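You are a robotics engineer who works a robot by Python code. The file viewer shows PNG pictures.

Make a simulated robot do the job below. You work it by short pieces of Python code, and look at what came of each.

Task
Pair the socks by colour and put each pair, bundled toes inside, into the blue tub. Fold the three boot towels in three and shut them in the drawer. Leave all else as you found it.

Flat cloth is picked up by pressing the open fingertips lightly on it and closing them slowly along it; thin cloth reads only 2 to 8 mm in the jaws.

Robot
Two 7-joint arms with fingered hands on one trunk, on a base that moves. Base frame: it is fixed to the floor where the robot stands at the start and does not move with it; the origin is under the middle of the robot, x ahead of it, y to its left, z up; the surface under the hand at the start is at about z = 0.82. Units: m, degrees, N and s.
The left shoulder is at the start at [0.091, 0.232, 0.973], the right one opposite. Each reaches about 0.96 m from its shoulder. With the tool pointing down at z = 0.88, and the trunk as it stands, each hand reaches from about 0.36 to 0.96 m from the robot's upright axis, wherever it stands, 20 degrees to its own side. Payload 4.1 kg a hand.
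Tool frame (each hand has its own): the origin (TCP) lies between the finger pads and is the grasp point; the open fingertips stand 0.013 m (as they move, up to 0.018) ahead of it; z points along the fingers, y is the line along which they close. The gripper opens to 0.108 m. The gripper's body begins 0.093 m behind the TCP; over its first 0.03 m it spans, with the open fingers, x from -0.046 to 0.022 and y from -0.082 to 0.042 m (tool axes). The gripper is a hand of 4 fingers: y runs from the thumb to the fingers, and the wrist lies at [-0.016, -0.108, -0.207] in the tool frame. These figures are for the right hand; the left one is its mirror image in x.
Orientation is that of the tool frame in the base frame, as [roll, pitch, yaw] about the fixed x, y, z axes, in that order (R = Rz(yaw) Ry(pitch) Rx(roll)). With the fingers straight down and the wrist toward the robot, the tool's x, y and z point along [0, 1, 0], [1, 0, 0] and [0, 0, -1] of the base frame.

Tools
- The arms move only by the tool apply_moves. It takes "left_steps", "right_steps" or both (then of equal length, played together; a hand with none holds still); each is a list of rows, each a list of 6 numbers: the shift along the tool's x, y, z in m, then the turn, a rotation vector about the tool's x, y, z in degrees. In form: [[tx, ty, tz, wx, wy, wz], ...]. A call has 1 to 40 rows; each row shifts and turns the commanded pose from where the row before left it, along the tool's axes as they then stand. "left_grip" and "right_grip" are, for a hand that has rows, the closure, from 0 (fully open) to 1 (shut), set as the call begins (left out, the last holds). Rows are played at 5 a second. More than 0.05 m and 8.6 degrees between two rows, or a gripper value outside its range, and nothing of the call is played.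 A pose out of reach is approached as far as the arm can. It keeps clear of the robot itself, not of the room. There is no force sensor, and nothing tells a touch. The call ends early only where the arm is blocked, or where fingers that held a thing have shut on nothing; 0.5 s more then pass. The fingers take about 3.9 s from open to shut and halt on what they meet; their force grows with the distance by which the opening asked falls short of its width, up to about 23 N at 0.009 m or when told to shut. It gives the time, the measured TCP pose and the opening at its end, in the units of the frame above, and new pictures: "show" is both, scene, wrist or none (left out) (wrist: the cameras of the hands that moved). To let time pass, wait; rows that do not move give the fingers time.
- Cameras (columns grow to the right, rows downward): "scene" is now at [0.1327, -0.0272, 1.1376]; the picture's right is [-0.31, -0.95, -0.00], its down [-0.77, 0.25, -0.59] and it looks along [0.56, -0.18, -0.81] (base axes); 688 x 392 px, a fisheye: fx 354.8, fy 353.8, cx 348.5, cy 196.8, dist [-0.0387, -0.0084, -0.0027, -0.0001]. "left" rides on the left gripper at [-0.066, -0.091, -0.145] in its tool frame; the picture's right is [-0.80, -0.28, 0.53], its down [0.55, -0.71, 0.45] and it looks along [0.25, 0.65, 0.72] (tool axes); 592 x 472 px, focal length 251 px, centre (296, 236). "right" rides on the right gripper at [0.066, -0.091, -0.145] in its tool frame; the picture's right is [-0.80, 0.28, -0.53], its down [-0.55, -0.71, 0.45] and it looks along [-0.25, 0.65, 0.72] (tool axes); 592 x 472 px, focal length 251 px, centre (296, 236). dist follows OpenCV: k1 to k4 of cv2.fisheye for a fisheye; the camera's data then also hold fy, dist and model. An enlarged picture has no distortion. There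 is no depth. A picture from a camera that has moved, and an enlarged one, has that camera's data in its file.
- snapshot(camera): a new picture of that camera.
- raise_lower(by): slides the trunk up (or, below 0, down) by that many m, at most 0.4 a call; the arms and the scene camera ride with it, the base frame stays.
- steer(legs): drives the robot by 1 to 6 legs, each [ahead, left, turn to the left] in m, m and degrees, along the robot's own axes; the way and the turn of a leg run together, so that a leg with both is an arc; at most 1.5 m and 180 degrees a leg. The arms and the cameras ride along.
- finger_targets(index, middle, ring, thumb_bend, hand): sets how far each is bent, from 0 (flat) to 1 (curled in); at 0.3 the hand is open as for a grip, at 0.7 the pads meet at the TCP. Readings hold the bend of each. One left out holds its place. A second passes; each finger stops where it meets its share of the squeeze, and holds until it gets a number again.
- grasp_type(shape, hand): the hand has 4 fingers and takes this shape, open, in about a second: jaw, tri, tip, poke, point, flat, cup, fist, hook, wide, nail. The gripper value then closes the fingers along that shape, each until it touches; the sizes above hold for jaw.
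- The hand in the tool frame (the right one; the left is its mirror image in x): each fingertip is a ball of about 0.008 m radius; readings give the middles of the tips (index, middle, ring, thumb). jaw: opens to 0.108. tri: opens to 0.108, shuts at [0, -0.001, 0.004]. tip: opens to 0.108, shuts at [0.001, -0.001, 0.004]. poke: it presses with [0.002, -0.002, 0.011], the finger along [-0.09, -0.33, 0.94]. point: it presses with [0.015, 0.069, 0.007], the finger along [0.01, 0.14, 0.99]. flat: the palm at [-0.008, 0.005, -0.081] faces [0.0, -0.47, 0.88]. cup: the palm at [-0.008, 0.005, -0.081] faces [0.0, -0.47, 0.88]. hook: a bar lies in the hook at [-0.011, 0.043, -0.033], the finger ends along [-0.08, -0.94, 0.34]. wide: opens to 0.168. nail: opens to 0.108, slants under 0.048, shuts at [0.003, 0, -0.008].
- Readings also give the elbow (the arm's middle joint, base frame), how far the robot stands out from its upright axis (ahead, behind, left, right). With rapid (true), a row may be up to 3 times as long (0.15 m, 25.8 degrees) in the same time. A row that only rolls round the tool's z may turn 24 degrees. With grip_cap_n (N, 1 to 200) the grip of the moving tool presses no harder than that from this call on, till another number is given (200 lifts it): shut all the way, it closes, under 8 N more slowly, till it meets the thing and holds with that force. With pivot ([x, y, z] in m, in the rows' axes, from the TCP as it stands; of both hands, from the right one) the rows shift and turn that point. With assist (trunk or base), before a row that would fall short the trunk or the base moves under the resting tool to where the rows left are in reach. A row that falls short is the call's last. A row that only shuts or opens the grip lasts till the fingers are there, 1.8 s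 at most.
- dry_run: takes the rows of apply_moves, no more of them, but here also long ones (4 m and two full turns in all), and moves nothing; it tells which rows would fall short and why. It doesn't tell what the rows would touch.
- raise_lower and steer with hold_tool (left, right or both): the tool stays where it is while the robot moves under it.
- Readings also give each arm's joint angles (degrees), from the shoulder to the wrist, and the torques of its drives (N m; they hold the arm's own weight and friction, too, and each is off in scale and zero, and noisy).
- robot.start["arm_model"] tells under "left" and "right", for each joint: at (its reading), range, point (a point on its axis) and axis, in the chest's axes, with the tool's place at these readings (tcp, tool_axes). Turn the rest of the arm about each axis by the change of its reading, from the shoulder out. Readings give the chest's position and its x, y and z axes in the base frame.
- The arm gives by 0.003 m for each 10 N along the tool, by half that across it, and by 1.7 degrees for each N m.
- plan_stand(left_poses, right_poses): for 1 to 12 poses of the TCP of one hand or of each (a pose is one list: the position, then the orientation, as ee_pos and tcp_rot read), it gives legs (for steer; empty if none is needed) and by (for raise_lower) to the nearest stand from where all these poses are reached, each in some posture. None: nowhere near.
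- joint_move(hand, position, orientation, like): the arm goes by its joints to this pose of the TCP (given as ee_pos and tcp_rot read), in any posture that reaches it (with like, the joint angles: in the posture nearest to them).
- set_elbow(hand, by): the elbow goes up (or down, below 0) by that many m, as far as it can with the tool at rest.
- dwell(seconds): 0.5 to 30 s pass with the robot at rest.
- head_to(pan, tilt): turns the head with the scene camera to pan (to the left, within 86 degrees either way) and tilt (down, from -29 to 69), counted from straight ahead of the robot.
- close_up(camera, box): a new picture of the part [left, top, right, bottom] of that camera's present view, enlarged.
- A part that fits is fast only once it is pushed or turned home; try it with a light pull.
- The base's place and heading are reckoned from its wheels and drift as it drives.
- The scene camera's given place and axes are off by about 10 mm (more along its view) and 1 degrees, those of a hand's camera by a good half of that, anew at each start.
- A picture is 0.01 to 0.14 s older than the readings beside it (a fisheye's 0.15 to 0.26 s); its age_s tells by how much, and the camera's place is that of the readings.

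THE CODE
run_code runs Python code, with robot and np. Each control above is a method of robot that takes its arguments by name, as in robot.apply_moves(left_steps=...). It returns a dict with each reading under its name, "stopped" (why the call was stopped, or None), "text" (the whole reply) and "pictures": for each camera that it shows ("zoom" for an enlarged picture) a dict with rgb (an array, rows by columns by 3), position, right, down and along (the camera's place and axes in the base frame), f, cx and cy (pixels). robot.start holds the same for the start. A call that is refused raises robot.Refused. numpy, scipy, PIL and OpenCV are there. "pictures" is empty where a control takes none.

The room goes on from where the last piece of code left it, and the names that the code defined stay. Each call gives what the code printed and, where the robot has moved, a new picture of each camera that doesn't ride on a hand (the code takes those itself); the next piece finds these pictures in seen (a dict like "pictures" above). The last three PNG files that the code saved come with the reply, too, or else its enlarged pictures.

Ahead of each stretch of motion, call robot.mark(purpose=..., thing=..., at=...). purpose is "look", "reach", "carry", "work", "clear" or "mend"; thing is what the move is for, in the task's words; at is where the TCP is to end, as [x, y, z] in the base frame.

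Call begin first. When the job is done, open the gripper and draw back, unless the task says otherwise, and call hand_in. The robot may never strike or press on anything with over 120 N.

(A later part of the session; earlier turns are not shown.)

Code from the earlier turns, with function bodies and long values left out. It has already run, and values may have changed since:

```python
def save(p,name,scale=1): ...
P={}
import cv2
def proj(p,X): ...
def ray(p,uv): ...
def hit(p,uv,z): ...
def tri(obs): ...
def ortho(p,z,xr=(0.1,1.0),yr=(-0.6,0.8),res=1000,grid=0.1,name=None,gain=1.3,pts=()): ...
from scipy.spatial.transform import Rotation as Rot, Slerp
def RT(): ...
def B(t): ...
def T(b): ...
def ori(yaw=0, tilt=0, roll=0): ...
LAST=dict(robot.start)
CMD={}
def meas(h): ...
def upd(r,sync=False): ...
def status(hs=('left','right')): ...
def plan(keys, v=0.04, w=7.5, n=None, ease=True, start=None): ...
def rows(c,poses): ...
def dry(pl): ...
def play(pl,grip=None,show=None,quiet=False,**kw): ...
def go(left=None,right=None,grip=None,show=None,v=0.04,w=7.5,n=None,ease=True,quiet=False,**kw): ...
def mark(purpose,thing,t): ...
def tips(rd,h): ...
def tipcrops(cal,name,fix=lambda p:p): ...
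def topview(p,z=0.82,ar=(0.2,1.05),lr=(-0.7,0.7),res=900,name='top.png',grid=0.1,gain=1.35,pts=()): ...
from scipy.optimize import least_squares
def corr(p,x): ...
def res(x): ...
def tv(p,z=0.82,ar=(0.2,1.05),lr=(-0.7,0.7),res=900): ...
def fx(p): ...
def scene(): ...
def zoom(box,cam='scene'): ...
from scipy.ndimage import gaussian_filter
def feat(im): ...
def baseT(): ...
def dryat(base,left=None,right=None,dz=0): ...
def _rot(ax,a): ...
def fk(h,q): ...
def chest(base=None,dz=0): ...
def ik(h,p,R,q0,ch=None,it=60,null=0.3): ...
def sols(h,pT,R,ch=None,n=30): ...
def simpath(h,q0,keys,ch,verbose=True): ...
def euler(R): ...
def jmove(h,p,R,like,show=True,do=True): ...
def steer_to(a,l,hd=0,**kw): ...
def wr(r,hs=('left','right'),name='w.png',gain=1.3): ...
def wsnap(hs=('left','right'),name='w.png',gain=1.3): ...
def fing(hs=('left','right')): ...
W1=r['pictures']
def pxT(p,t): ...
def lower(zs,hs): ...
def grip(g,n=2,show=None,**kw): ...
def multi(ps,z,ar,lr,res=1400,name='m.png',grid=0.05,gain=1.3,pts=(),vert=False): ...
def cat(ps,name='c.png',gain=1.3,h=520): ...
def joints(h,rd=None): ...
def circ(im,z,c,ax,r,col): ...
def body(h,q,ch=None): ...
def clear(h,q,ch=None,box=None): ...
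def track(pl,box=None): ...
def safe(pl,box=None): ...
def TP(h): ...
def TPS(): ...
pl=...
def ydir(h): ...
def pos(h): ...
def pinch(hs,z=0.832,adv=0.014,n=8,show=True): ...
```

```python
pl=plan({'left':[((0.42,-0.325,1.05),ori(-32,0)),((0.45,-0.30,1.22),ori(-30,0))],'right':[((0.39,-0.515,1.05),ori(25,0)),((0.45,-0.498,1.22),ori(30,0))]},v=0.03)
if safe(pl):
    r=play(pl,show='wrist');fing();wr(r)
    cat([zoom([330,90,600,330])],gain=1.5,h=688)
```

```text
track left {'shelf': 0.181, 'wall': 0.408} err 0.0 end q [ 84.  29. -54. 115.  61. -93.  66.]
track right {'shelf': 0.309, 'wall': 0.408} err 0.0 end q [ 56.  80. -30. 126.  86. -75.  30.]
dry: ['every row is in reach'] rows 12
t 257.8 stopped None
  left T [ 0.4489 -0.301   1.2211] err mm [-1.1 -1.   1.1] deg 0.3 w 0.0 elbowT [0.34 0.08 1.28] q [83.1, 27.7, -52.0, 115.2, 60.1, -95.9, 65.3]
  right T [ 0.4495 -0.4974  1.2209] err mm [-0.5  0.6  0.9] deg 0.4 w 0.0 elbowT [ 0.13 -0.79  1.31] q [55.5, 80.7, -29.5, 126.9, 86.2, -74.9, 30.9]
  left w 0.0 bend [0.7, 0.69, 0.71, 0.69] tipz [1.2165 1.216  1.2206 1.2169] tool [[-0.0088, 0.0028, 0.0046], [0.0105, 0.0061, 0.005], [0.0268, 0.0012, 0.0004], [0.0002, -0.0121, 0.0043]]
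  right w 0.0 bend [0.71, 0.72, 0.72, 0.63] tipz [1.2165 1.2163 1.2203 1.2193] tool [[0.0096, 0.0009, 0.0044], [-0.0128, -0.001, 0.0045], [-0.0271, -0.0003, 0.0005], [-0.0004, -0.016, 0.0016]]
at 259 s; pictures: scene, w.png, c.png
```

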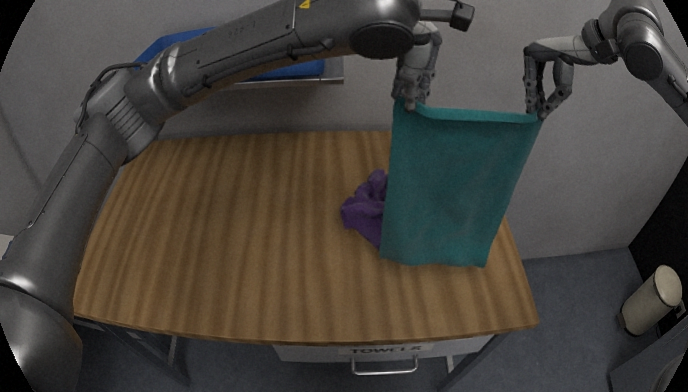

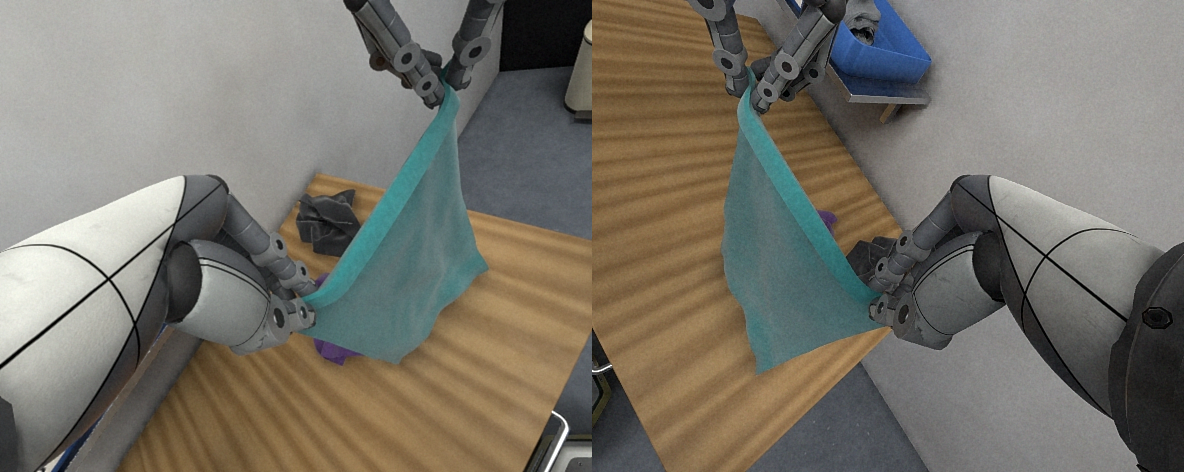

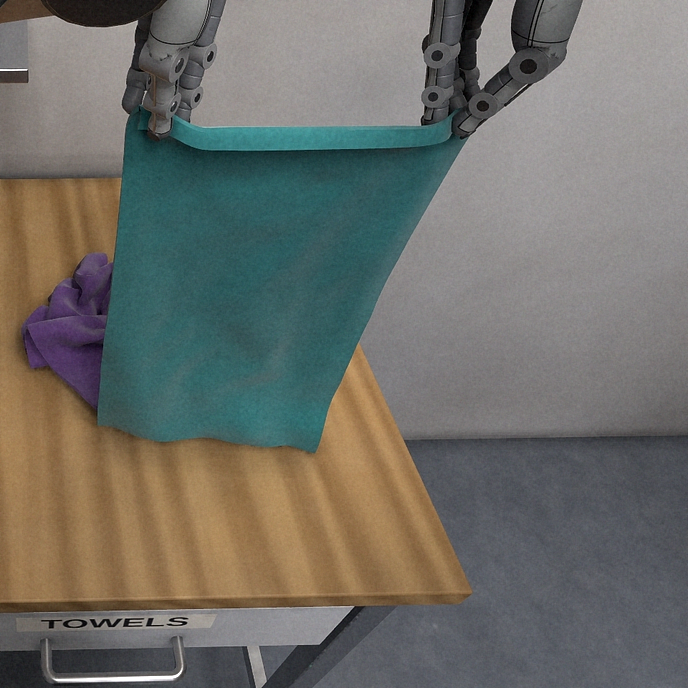

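```python
W=r['pictures'];s=scene()
for n,o in {'BL':[(s,(379.5,257)),(W['left'],(400,363))],'BR':[(s,(486,267)),(W['left'],(487,268)),(W['right'],(168,373))]}.items():
    X,e=tri([(p,np.array(uv)) for p,uv in o]);print(n,T(X),e)
zd=P['zd'];cat([zd],'d.png',1.6,688)
```

```text
BL [ 0.4467 -0.2754  0.8429] [array([-0.2, -0.1]), array([ 0.1, -0.1])]
BR [ 0.4079 -0.5086  0.8377] [array([-1.4,  1.2]), array([-1.1, -4.7]), array([-2.8, -0.6])]
at 259 s; pictures: d.png
```

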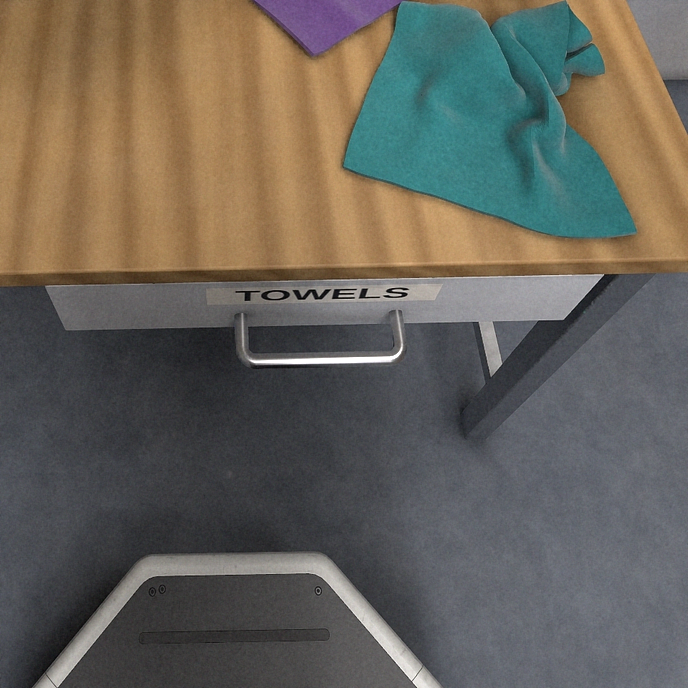

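```python
mark('carry','teal towel to the free part of the table',(0.6,0.36,1.22))
steer_to(-0.13,0.18);status()
def both(a,lc,z,half=0.099,yaw=30,tilt=0): return ((a,lc+half,z),ori(-yaw,tilt)),((a,lc-half,z),ori(yaw,tilt))
def keys2(ks):
    return {'left':[k[0] for k in ks],'right':[k[1] for k in ks]}
pl=plan(keys2([both(0.54,0.16,1.228),both(0.603,0.26,1.222)]),v=0.03)
if safe(pl):
    r=play(pl,show='wrist');wr(r)
```

```text
base (array([-0.1311,  0.1827,  0.    ]), np.float64(0.40000000000000213)) None
t 262.2 stopped None
  left T [0.4465 0.0964 1.2215] err mm [0. 0. 0.] deg 0.0 w 0.0 elbowT [0.34 0.48 1.28] q [83.0, 27.8, -52.0, 115.5, 59.6, -95.8, 65.4]
  right T [ 0.4493 -0.1002  1.2208] err mm [0. 0. 0.] deg 0.0 w 0.0 elbowT [ 0.13 -0.39  1.31] q [55.5, 80.7, -29.5, 126.9, 86.2, -74.9, 30.9]
track left {'shelf': 0.036, 'wall': 0.255} err 0.0 end q [ 74.  52. -45.  97.  73. -79.  27.]
track right {'shelf': 0.035, 'wall': 0.255} err 0.0 end q [ 82.  39. -53.  93.  67. -80.  39.]
dry: ['every row is in reach'] rows 12
t 266.3 stopped None
  left T [0.6021 0.3593 1.2229] err mm [-0.9  0.3  0.9] deg 0.4 w 0.0 elbowT [0.28 0.63 1.27] q [72.3, 49.8, -40.4, 97.7, 71.1, -82.5, 26.2]
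  right T [0.6025 0.1644 1.2233] err mm [-0.5  3.4  1.3] deg 0.3 w 0.0 elbowT [ 0.33 -0.16  1.29] q [81.4, 37.9, -50.5, 94.1, 65.6, -81.9, 39.5]
at 267 s; pictures: scene, w.png
```

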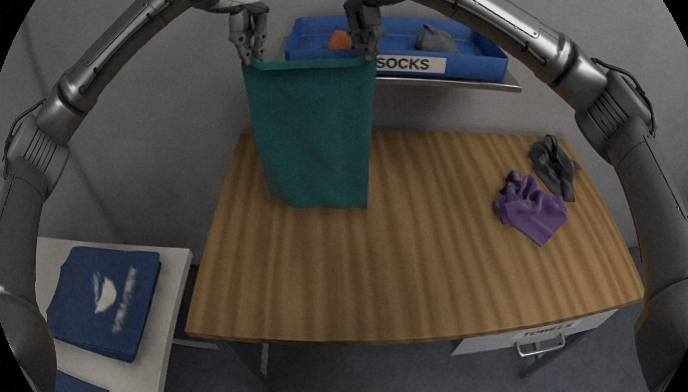

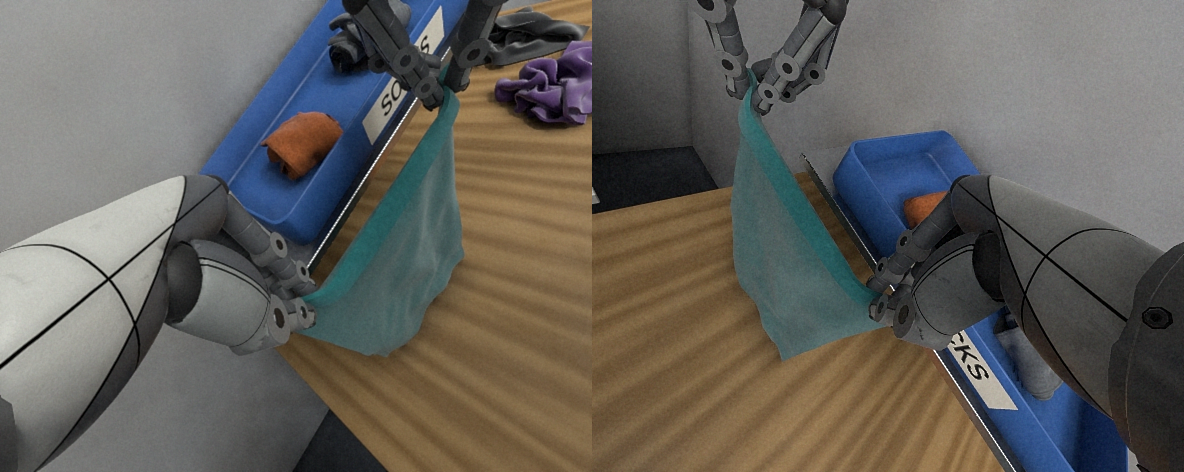

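```python
pl=plan(keys2([both(0.592,0.26,1.20,0.095),both(0.50,0.26,1.115,0.095),both(0.335,0.26,0.955,0.095)]),v=0.025)
if safe(pl):
    mark('work','lay the teal towel flat',(0.335,0.355,0.955))
    r=play(pl,show='wrist');wr(r);W=r['pictures']
    multi([fx(zoom([200,160,440,380])),W['left'],W['right']],0.8245,(0.25,0.7),(0.08,0.44),1400,gain=1.5)
```

```text
track left {'shelf': 0.024, 'wall': 0.26} err 0.013 end q [ 28.  59. -53. 143.  28. -74.  52.]
track right {'shelf': 0.024, 'wall': 0.26} err 0.0 end q [ 48.  41. -74. 138.  22. -86.  71.]
dry: ['every row is in reach'] rows 17
t 271.7 stopped None
  left T [0.3344 0.3568 0.9553] err mm [-0.6  1.8  0.3] deg 0.2 w 0.0 elbowT [0.1  0.72 1.09] q [26.5, 57.8, -50.8, 144.3, 28.8, -75.2, 49.7]
  right T [0.3343 0.1664 0.9549] err mm [-0.7  1.4 -0.1] deg 0.2 w 0.0 elbowT [ 0.23 -0.23  1.08] q [46.6, 39.4, -72.2, 138.4, 21.5, -87.8, 69.3]
at 272 s; pictures: scene, w.png, m.png
```

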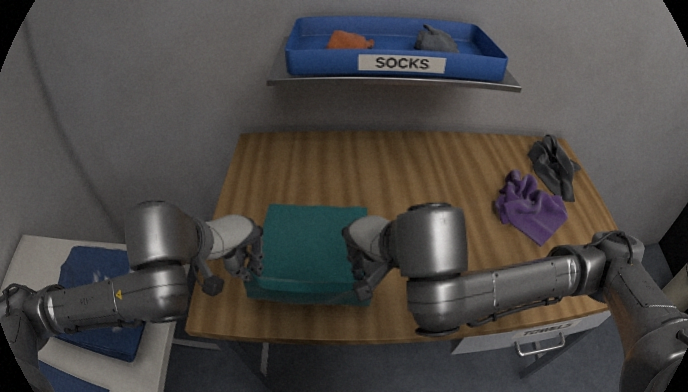

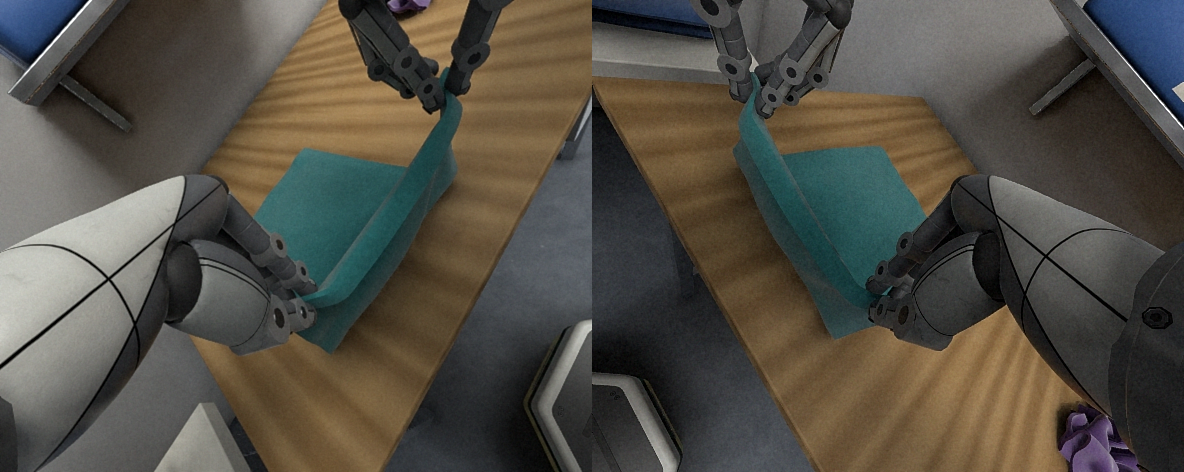

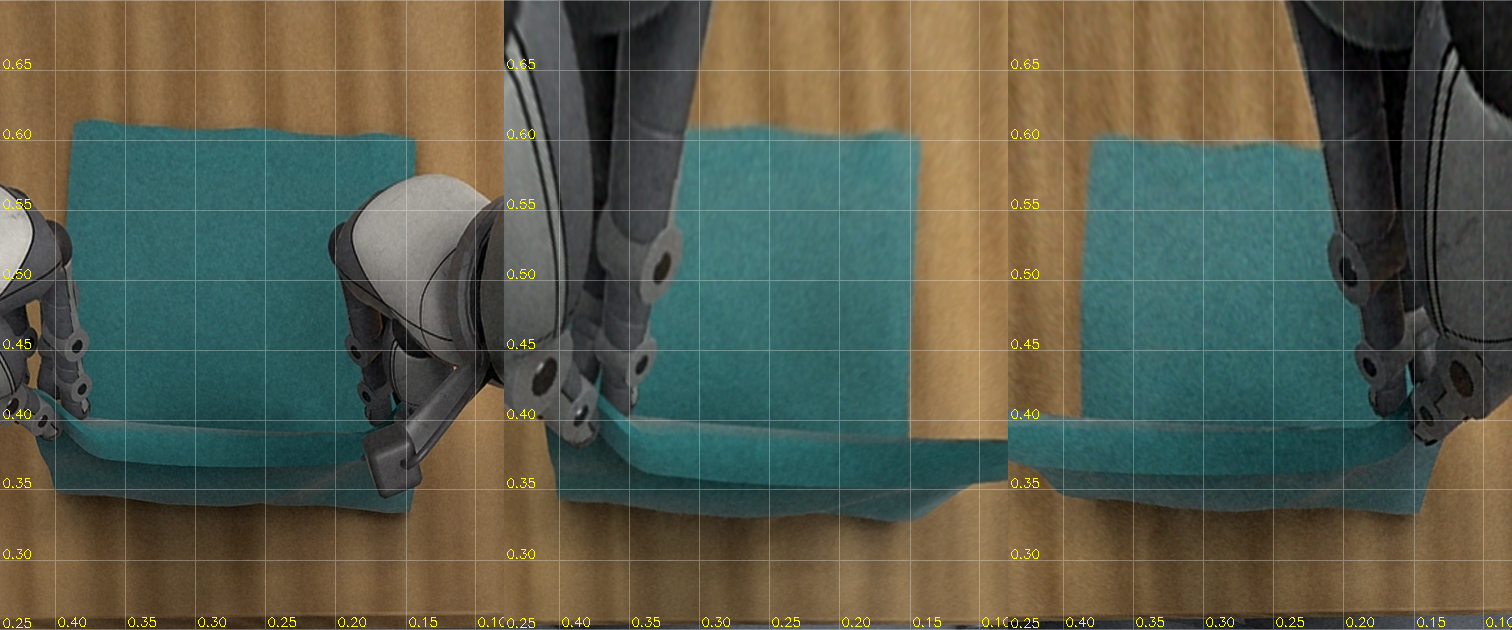

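```python
def both(a,lc,z,half=0.099,yaw=30,tilt=0,rot=0):
    c,s=np.cos(np.radians(rot)),np.sin(np.radians(rot))
    o=lambda y:RT()@Rot.from_euler('z',rot,degrees=True).as_matrix()@Rot.from_euler('y',-tilt,degrees=True).as_matrix()@RT().T@ori(y)
    return ((a-s*half,lc+c*half,z),o(-yaw)),((a+s*half,lc-c*half,z),o(yaw))
pl=plan(keys2([both(0.385,0.261,0.94,0.095,30,-6,-1),both(0.427,0.262,0.895,0.096,30,-14,-2),both(0.447,0.262,0.845,0.097,30,-18,-2.5)]),v=0.02)
if safe(pl):
    mark('work','fold the near third of the teal towel',(0.45,0.359,0.845))
    r=play(pl,show='wrist');wr(r);W=r['pictures'];fing()
    multi([fx(zoom([200,160,440,380])),W['left'],W['right']],0.829,(0.25,0.7),(0.08,0.44),1400,gain=1.5)
```

```text
track left {'shelf': 0.198, 'wall': 0.386} err 0.0 end q [ 40.  47. -56. 106.  57. -66.  30.]
track right {'shelf': 0.201, 'wall': 0.395} err 0.0 end q [ 50.  35. -69. 104.  47. -67.  54.]
dry: ['every row is in reach'] rows 10
t 274.8 stopped None
  left T [0.4508 0.3599 0.8451] err mm [-0.5  1.   0.1] deg 0.1 w 0.0 elbowT [0.18 0.66 1.09] q [39.6, 47.3, -55.4, 107.0, 56.1, -65.9, 29.7]
  right T [0.4429 0.1663 0.8455] err mm [0.1 1.2 0.5] deg 0.3 w 0.0 elbowT [ 0.25 -0.2   1.08] q [49.0, 34.3, -68.1, 104.9, 45.7, -68.4, 53.7]
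  left w 0.0 bend [0.7, 0.7, 0.72, 0.69] tipz [0.8413 0.8371 0.8406 0.844 ] tool [[-0.0088, 0.0028, 0.0046], [0.0105, 0.0061, 0.005], [0.0274, 0.0003, 0.0002], [-0.0002, -0.0122, 0.0046]]
  right w 0.0 bend [0.71, 0.71, 0.72, 0.63] tipz [0.8447 0.8402 0.8411 0.8481] tool [[0.0095, -0.0022, 0.003], [-0.0087, 0.0009, 0.004], [-0.0271, -0.0003, 0.0005], [-0.0005, -0.0161, 0.0017]]
at 275 s; pictures: scene, w.png, m.png
```

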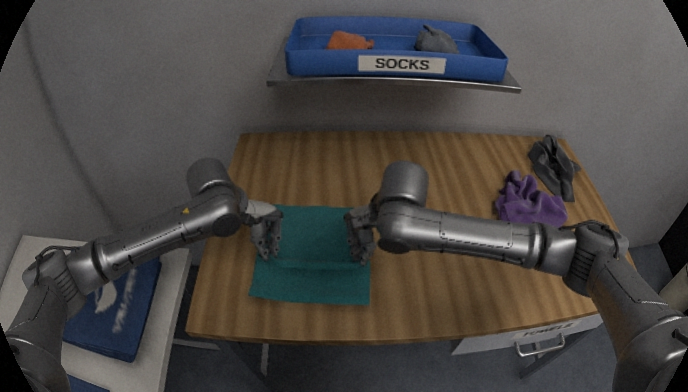

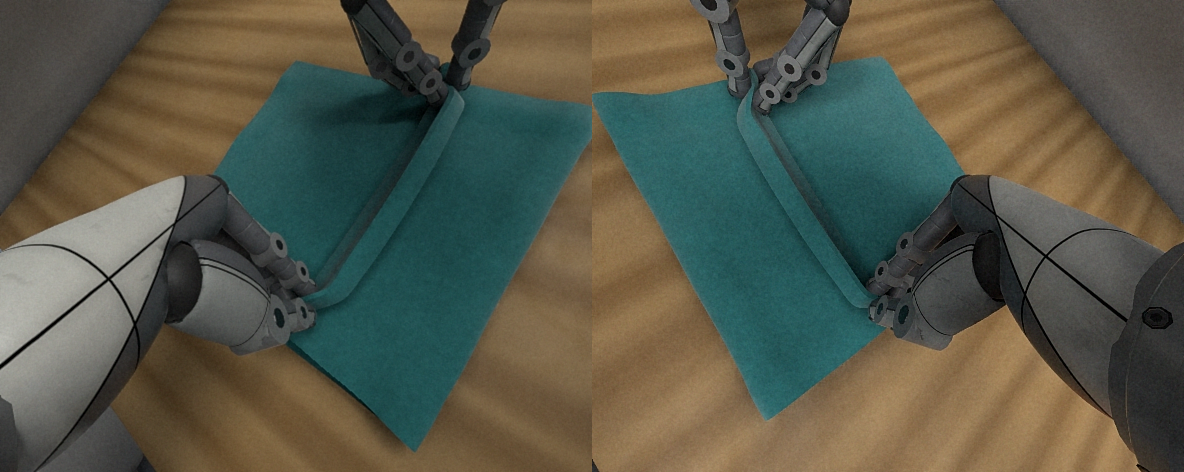

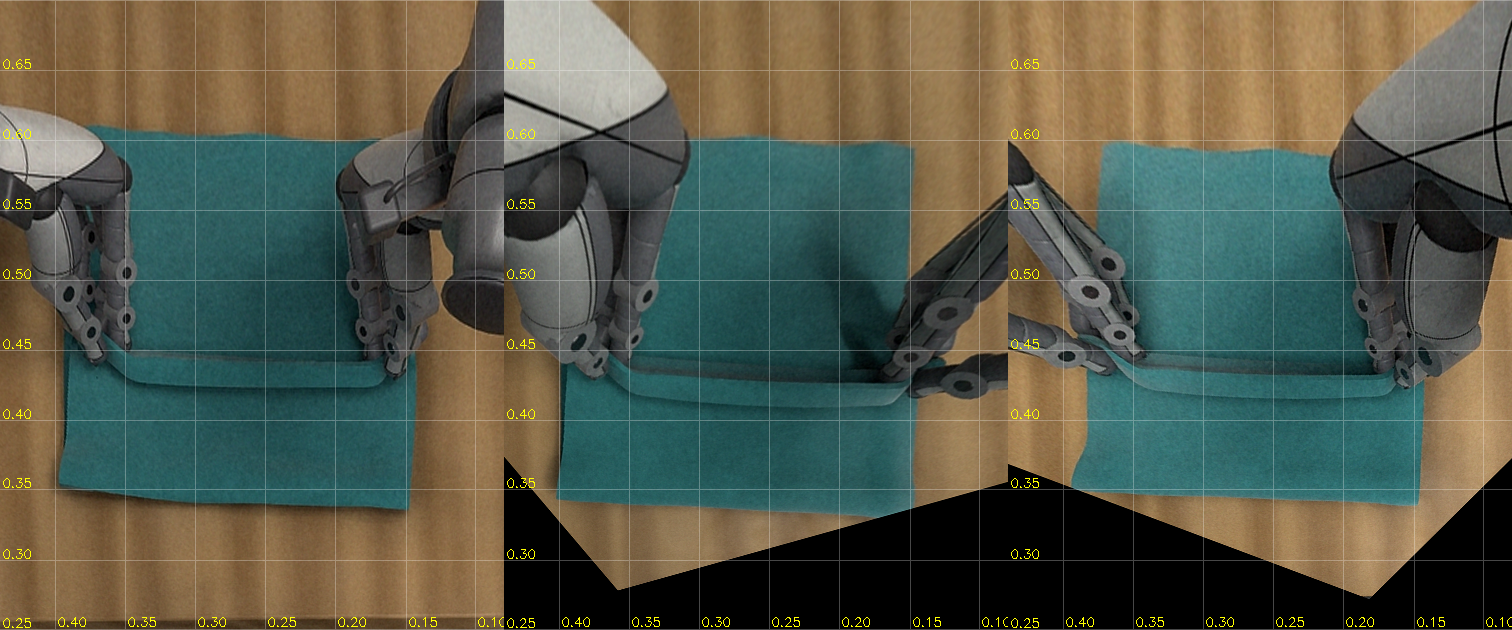

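```python
mark('clear','teal towel',(0.52,0.355,0.885))
play(plan(keys2([both(0.482,0.262,0.847,0.097,30,-12,-2.5)]),n=6,ease=False),grip={'left':0.66,'right':0.66},quiet=True)
cat([zoom([200,60,592,460],'left'),zoom([0,60,400,460],'right'),zoom([230,190,400,320])],'c0.png',gain=1.5)
r=play(plan(keys2([both(0.505,0.262,0.875,0.097,25,-5,-2.5),both(0.575,0.264,0.872,0.098,15,0,-2.5)]),v=0.025),grip={'left':0.58,'right':0.58},show='wrist');wr(r);W=r['pictures']
multi([fx(zoom([200,160,440,380])),W['left'],W['right']],0.826,(0.25,0.7),(0.08,0.44),1400,gain=1.5,pts=TPS())
```

```text
t 279.1 stopped None
  left T [0.5782 0.3627 0.8722] err mm [-1.   0.8  0.2] deg 0.1 w 0.0432 elbowT [0.2  0.62 1.07] q [41.5, 39.4, -51.9, 95.0, 33.2, -60.7, 40.7]
  right T [0.5703 0.1665 0.8718] err mm [-0.4  0.4 -0.2] deg 0.1 w 0.0435 elbowT [ 0.27 -0.15  1.08] q [52.5, 27.9, -67.5, 90.7, 25.3, -67.3, 65.0]
at 279 s; pictures: scene, c0.png, w.png, m.png
```

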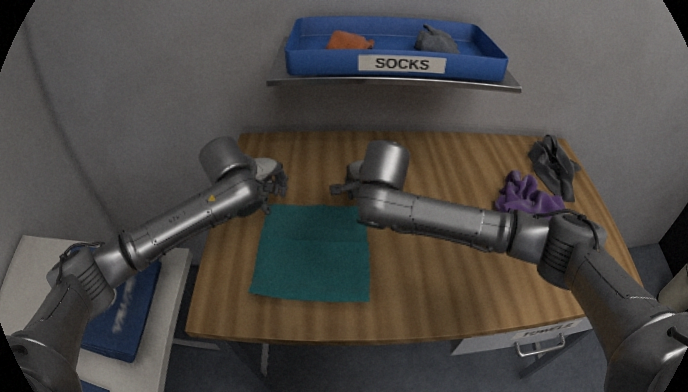

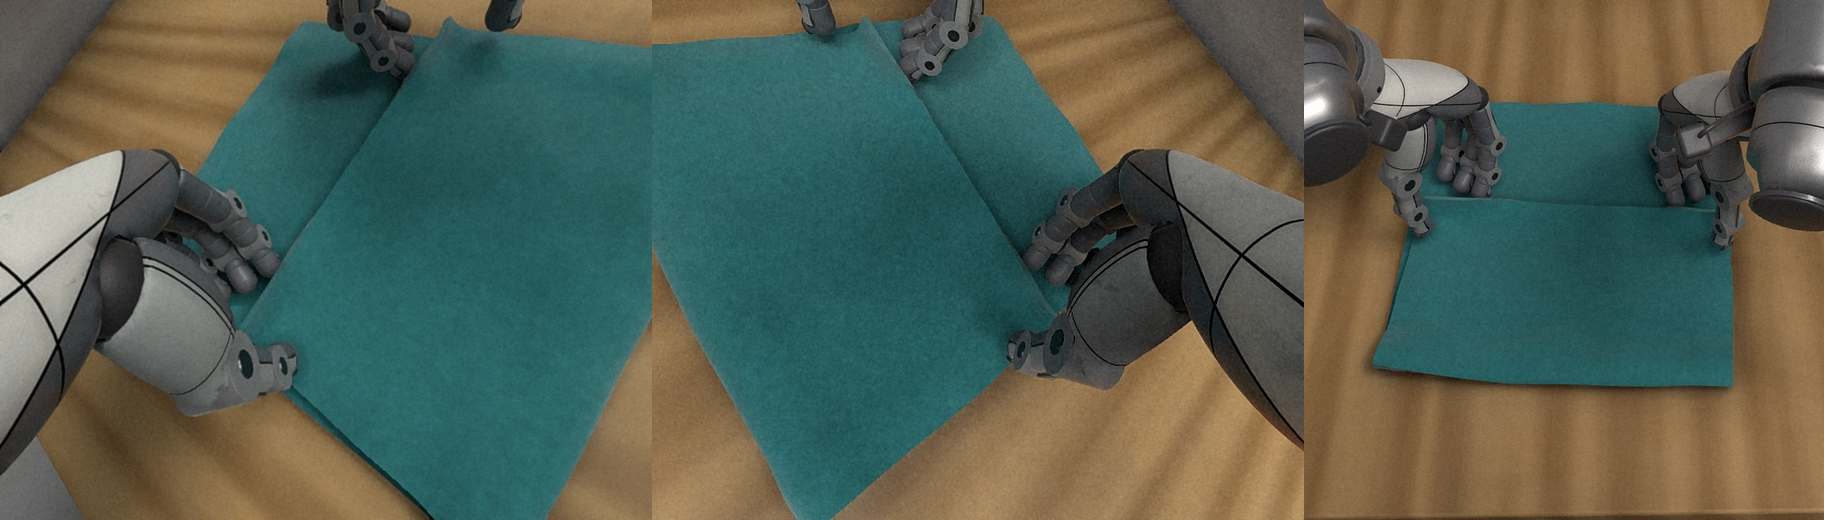

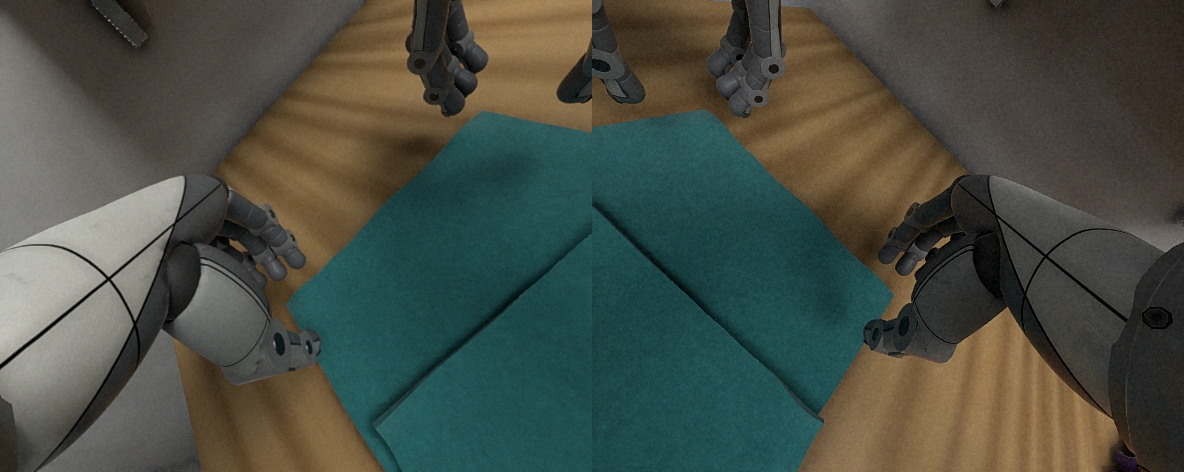

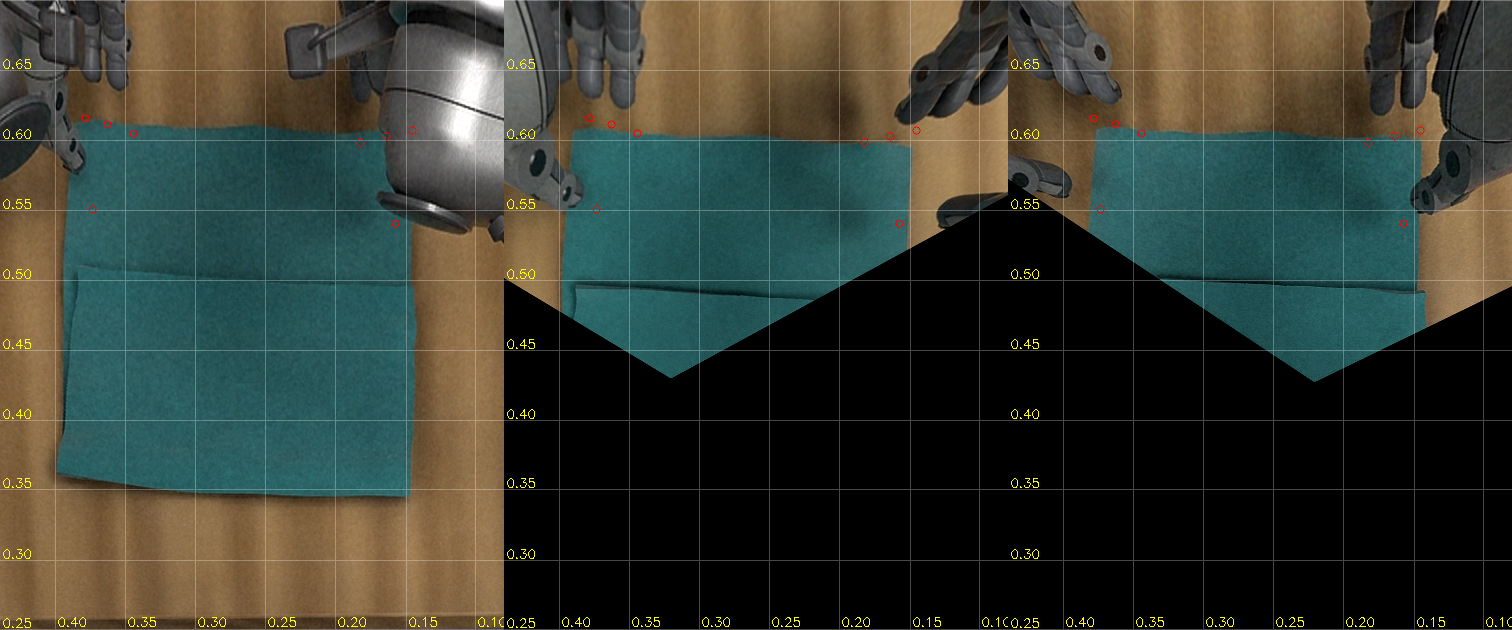

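```python
pl=plan({'left':[((0.51,0.352,0.865),ori(-17,-1.5)),((0.486,0.348,0.85),ori(-18,-1.5)),((0.486,0.348,0.834),None)],'right':[((0.50,0.17,0.865),ori(2,-1.5)),((0.477,0.172,0.85),ori(-2,-1.5)),((0.477,0.172,0.834),None)]},v=0.02)
if safe(pl):
    mark('mend','near flap of the teal towel',(0.486,0.348,0.834))
    play(pl);fing()
    grip({'left':0.34,'right':0.34},n=3);fing()
    W=wsnap()
    multi([fx(zoom([200,160,440,380])),W['left'],W['right']],0.826,(0.25,0.7),(0.08,0.44),1400,gain=1.5)
```

```text
track left {'shelf': 0.135, 'wall': 0.29} err 0.0 end q [ 32.  41. -54. 107.  24. -65.  48.]
track right {'shelf': 0.139, 'wall': 0.299} err 0.0 end q [ 44.  25. -70. 101.  14. -84.  83.]
dry: ['every row is in reach'] rows 7
t 281.0 stopped None
  left T [0.4852 0.3486 0.8366] err mm [-0.8  0.6  2.6] deg 0.2 w 0.0439 elbowT [0.15 0.64 1.04] q [32.2, 41.4, -54.4, 107.9, 24.2, -64.6, 47.8]
  right T [0.4768 0.1724 0.8365] err mm [-0.2  0.4  2.5] deg 0.3 w 0.0442 elbowT [ 0.23 -0.15  1.03] q [43.9, 24.8, -69.6, 100.9, 13.6, -84.8, 82.8]
  left w 0.0439 bend [0.53, 0.54, 0.53, 0.55] tipz [0.831  0.832  0.8347 0.8343] tool [[-0.0091, 0.0303, 0.0048], [0.01, 0.0311, 0.0038], [0.0268, 0.0301, 0.001], [0.0028, -0.0306, 0.0031]]
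  right w 0.0442 bend [0.53, 0.53, 0.53, 0.54] tipz [0.8318 0.832  0.8357 0.834 ] tool [[0.009, 0.0297, 0.0039], [-0.0097, 0.0306, 0.0038], [-0.0287, 0.0307, 0.0001], [-0.0026, -0.0313, 0.0033]]
t 283.1 stopped None
  left T [0.486  0.3478 0.8362] err mm [ 0.  -0.2  2.2] deg 0.3 w 0.0411 elbowT [0.15 0.64 1.04] q [32.2, 41.4, -54.4, 107.9, 24.2, -64.5, 47.8]
  right T [0.4777 0.1722 0.8361] err mm [0.7 0.2 2.1] deg 0.4 w 0.0401 elbowT [ 0.23 -0.15  1.03] q [43.9, 24.8, -69.6, 100.9, 13.6, -84.8, 82.8]
  left w 0.0411 bend [0.56, 0.55, 0.59, 0.55] tipz [0.8314 0.8313 0.8344 0.8348] tool [[-0.0076, 0.0272, 0.0042], [0.0101, 0.0277, 0.0042], [0.0265, 0.0227, 0.0012], [0.0021, -0.0253, 0.002]]
  right w 0.0401 bend [0.57, 0.54, 0.58, 0.57] tipz [0.8316 0.8314 0.8359 0.8347] tool [[0.0087, 0.0255, 0.0038], [-0.01, 0.0292, 0.004], [-0.0269, 0.0242, -0.0003], [-0.0013, -0.0235, 0.002]]
at 283 s; pictures: scene, w.png, m.png
```

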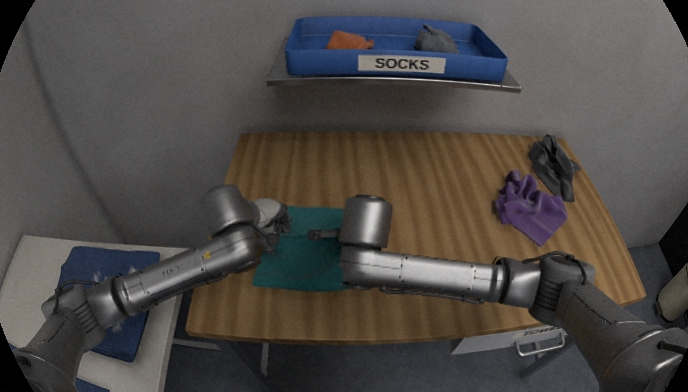

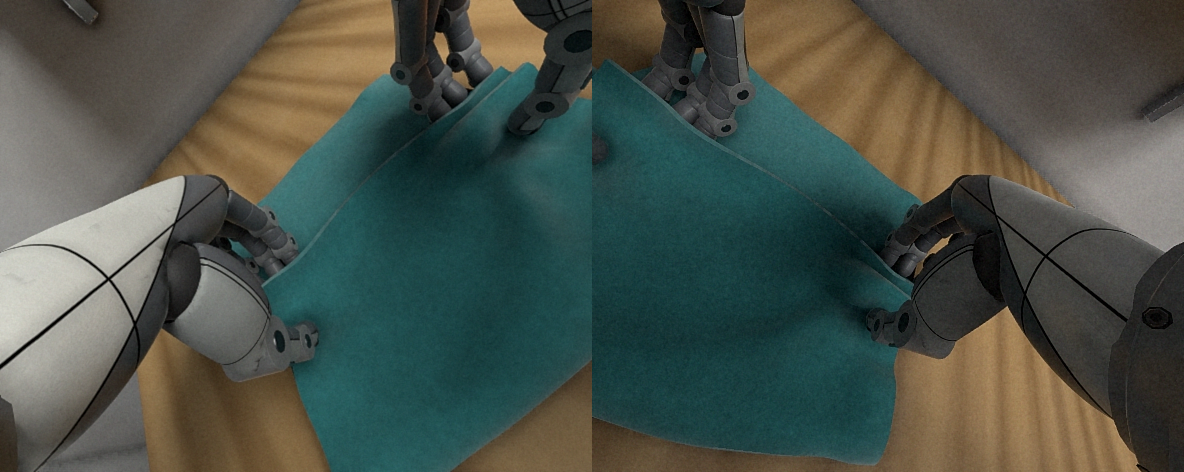

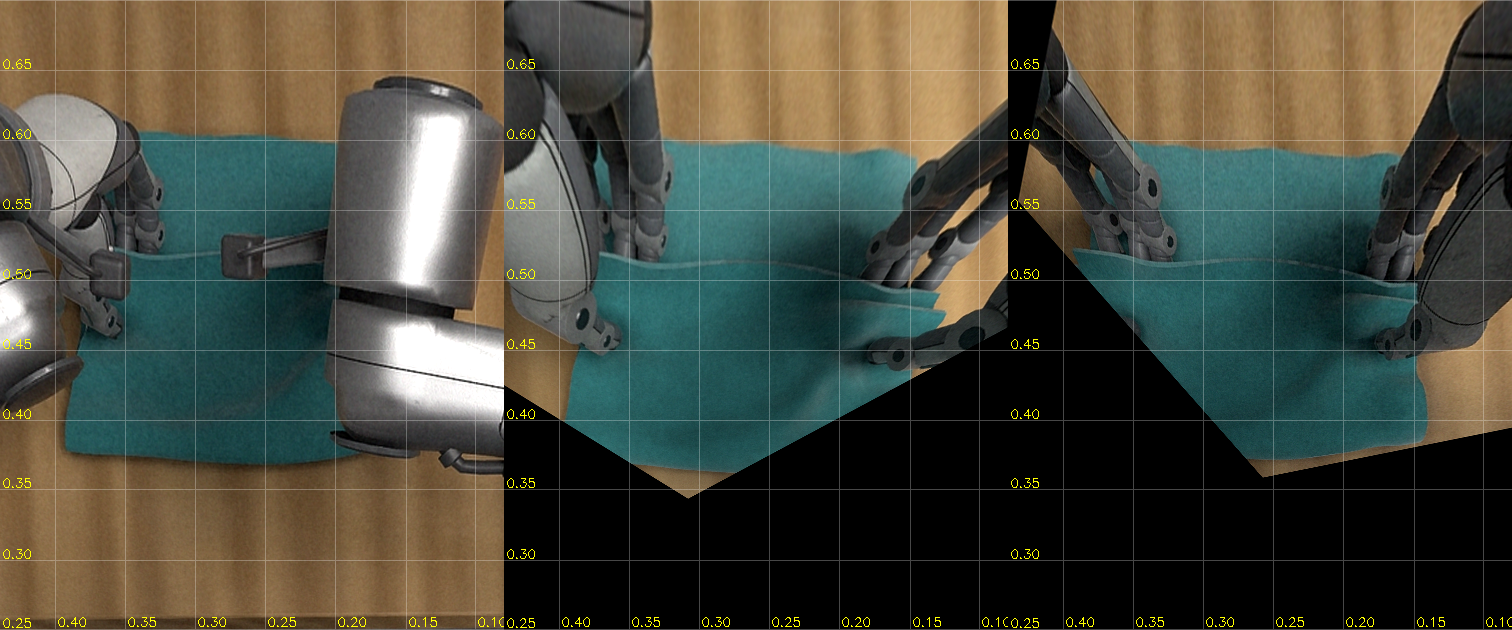

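```python
r=go(left=[((0.486,0.348,0.885),None)],right=[((0.477,0.172,0.885),None)],v=0.015,show='wrist');print(r['text']);wr(r);W=r['pictures']
multi([fx(zoom([200,160,440,380])),W['left'],W['right']],0.826,(0.25,0.7),(0.08,0.44),1400,gain=1.5)
```

```text
t 284.7 stopped None
  left T [0.4856 0.3488 0.8851] err mm [-0.4  0.8  0.1] deg 0.2 w 0.0683 elbowT [0.17 0.65 1.06] q [34.8, 43.6, -52.1, 113.5, 28.3, -70.1, 48.4]
  right T [0.4765 0.1722 0.884 ] err mm [-0.5  0.2 -1. ] deg 0.3 w 0.069 elbowT [ 0.25 -0.15  1.05] q [46.5, 26.0, -67.0, 106.6, 17.1, -90.7, 82.0]
time: 284.7
left_ee_pos: [0.3524, 0.483, 0.8851]
left_tcp_rot: [-178.5, 0.2, 90.1]
left_width: 0.0683
left_shape: jaw
left_bend: [0.44, 0.44, 0.44, 0.45]
left_fingertips: [[-0.0091, 0.0429, 0.0042], [0.0086, 0.0422, 0.0037], [0.0272, 0.0444, 0.001], [0.0043, -0.0429, 0.0033]]
left_joint angles: [34.8, 43.6, -52.1, 113.5, 28.3, -70.1, 48.4]
left_joint torques: [20.9, 12.09, 7.94, 9.75, -1.92, 0.68, -0.44]
left_elbow: [-0.046, 0.669, 1.058]
right_ee_pos: [0.3989, 0.3124, 0.884]
right_tcp_rot: [-178.4, 0.3, 106.1]
right_width: 0.069
right_shape: jaw
right_bend: [0.44, 0.44, 0.44, 0.45]
right_fingertips: [[0.0084, 0.0434, 0.0032], [-0.0091, 0.0428, 0.0038], [-0.0282, 0.044, 0.0006], [-0.0053, -0.044, 0.0036]]
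right_joint angles: [46.5, 26.0, -67.0, 106.6, 17.1, -90.7, 82.0]
right_joint torques: [19.12, 2.14, 7.05, 4.94, -1.6, 0.23, -0.07]
right_elbow: [0.281, -0.068, 1.049]
left joints allow a turn about the tool's z of: [220.0, -40.0]
right joints allow a turn about the tool's z of: [40.0, -240.0]
trunk travel left (down, up): [-0.783, 0.157]
robot x, y, heading: [-0.1816, 0.1325, 18.6]
stands out: [0.7, 0.29, 0.54, 0.4]
chest position: [-0.1768, 0.1371, 1.277]
chest axes: [[0.9465, 0.3225, -0.004], [-0.3225, 0.9466, -0.0006], [0.0036, 0.0019, 1.0]]
head pan, tilt: [0.0, 44.9]
at 285 s; pictures: scene, w.png, m.png
```

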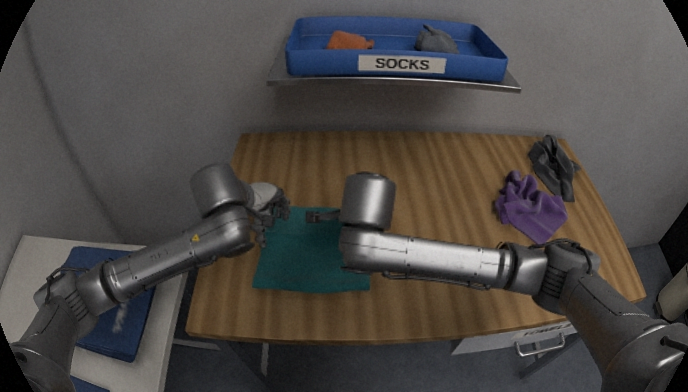

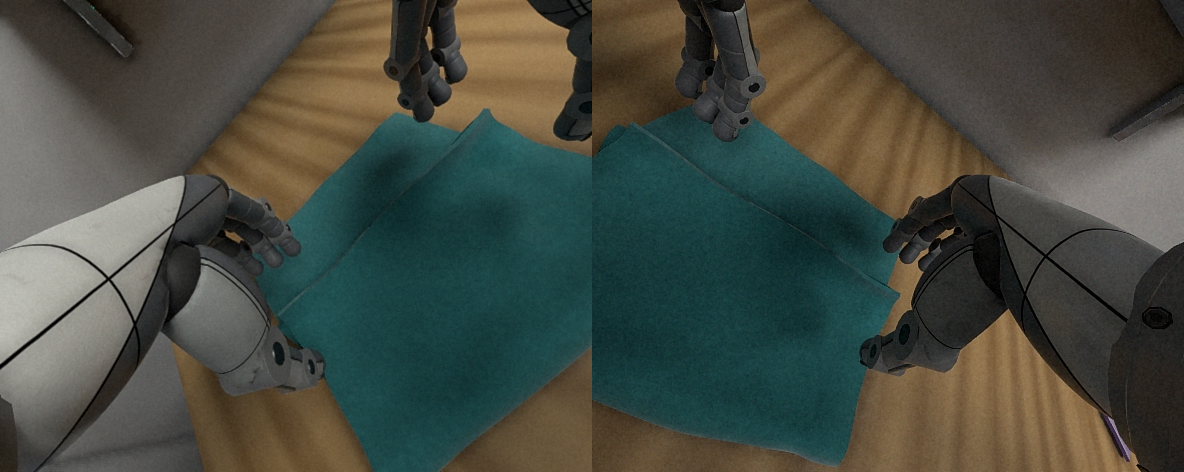

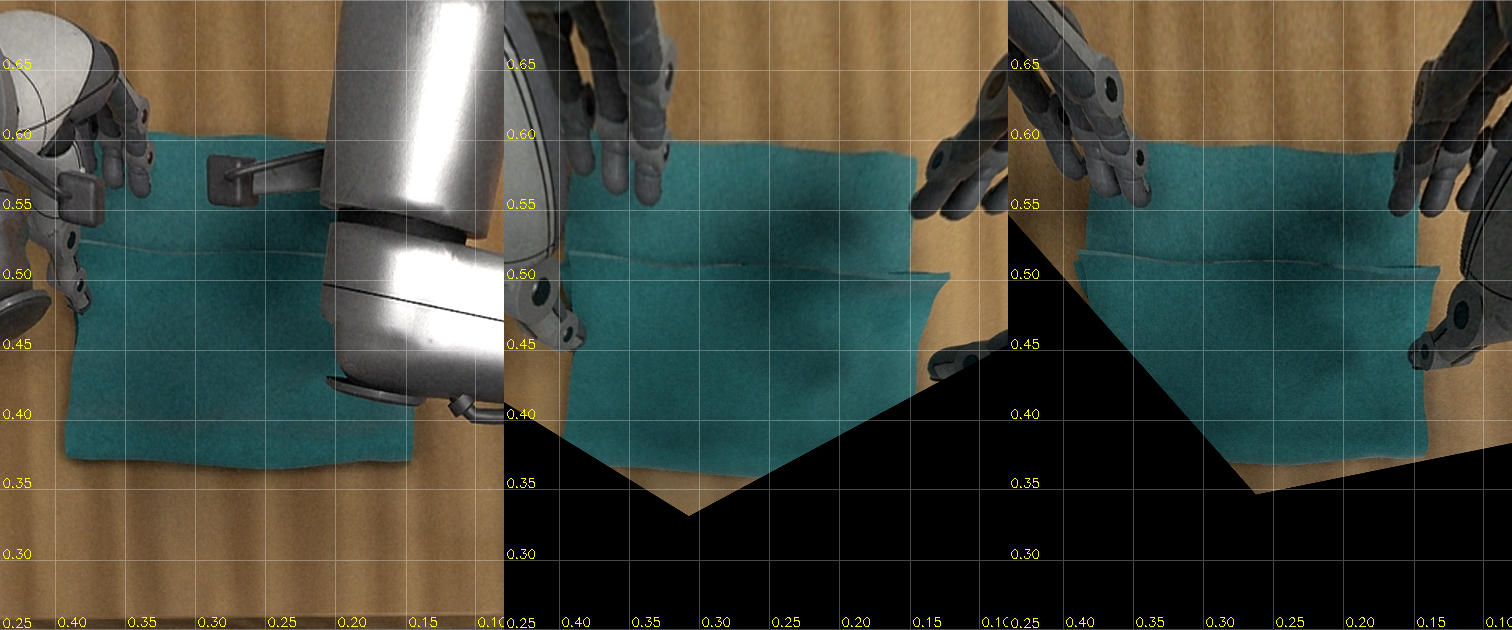

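```python
def hmask(h):
    m=np.zeros((472,592),np.uint8)
    poly=np.array([(0,235),(180,168),(235,168),(312,245),(335,360),(340,425),(200,400),(150,400),(90,472),(0,472)])
    if h=='right': poly[:,0]=591-poly[:,0]
    cv2.fillPoly(m,[poly],1);return m
def sample(p,X,im):
    uv=proj(p,X).astype('f4');ok=(uv[:,0]>3)&(uv[:,0]<im.shape[1]-4)&(uv[:,1]>3)&(uv[:,1]<im.shape[0]-4)
    from scipy.ndimage import map_coordinates
    return map_coordinates(im,[uv[:,1],uv[:,0]],order=1,mode='nearest'),ok
def chroma(p,s):
    g=np.log(gaussian_filter(p['rgb'].astype(float),(s,s,0))+4);return [g[...,0]-g[...,1],g[...,1]-g[...,2]]
# orange sock O2 + grey G1 outlines, seen by the scene camera (z5) and both hand cameras (W1)
aa,ll=np.meshgrid(np.arange(0.28,0.8,0.003),np.arange(0.0,0.515,0.003));X=np.stack([aa.ravel(),ll.ravel(),np.full(aa.size,0.8225)],1)@RT().T
XW={}
for h in('left','right'):
    p=W1[h];m=hmask(h).astype(float)
    if h=='left': m[:85,280:400]=1
    else: m[:110,235:360]=1
    x=np.zeros(6)
    for s in(3,1.2):
        ref=[sample(P['z5'],X,c)[0] for c in chroma(P['z5'],s*0.8)];C=chroma(p,s)
        mm,ok=sample(corr(p,x),X,cv2.dilate(m,np.ones((15,15))));ok&=mm<0.01
        def res(x):
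            o=[]
            for c,rf in zip(C,ref):
                v=sample(corr(p,x),X[ok],c)[0];A=np.c_[rf[ok],np.ones(ok.sum())];o.append(v-A@np.linalg.lstsq(A,v,rcond=None)[0])
            return np.r_[np.concatenate(o),x[:3]/0.006*0.25,x[3:]/0.01*0.25]
        f=least_squares(res,x,diff_step=None,x_scale=0.005,loss='soft_l1',f_scale=0.1);x=f.x
    XW[h]=x;print(h,x[:3],np.degrees(x[3:]),f.cost,0.5*(res(np.zeros(6))**2).sum())
def fw(p,h): return corr(p,XW[h])
def wz(box,h): return fw(zoom(box,h),h)
def wp(h): return fw(robot.snapshot(camera=h)['pictures'][h],h)
zs=fx(zoom([200,160,440,380]));wl,wr2=wp('left'),wp('right')
multi([zs,wl,wr2],0.826,(0.33,0.65),(0.1,0.42),1700,'m0.png',gain=1.5)
multi([zs,wl,wr2],0.845,(0.33,0.65),(0.1,0.42),1700,gain=1.5)
cat([zoom([380,60,560,220],'left'),zoom([0,80,180,240],'right')],gain=1.8)
```

```text
left [-0.0026 -0.0122  0.0045] [-0.8589  0.3483 -0.0596] 10.765143720551338 23.274204852189598
right [ 0.0035 -0.0044 -0.0099] [-0.0309  0.054   0.1454] 7.3196551764852735 35.75837458715557
at 285 s; pictures: m0.png, m.png, c.png
```

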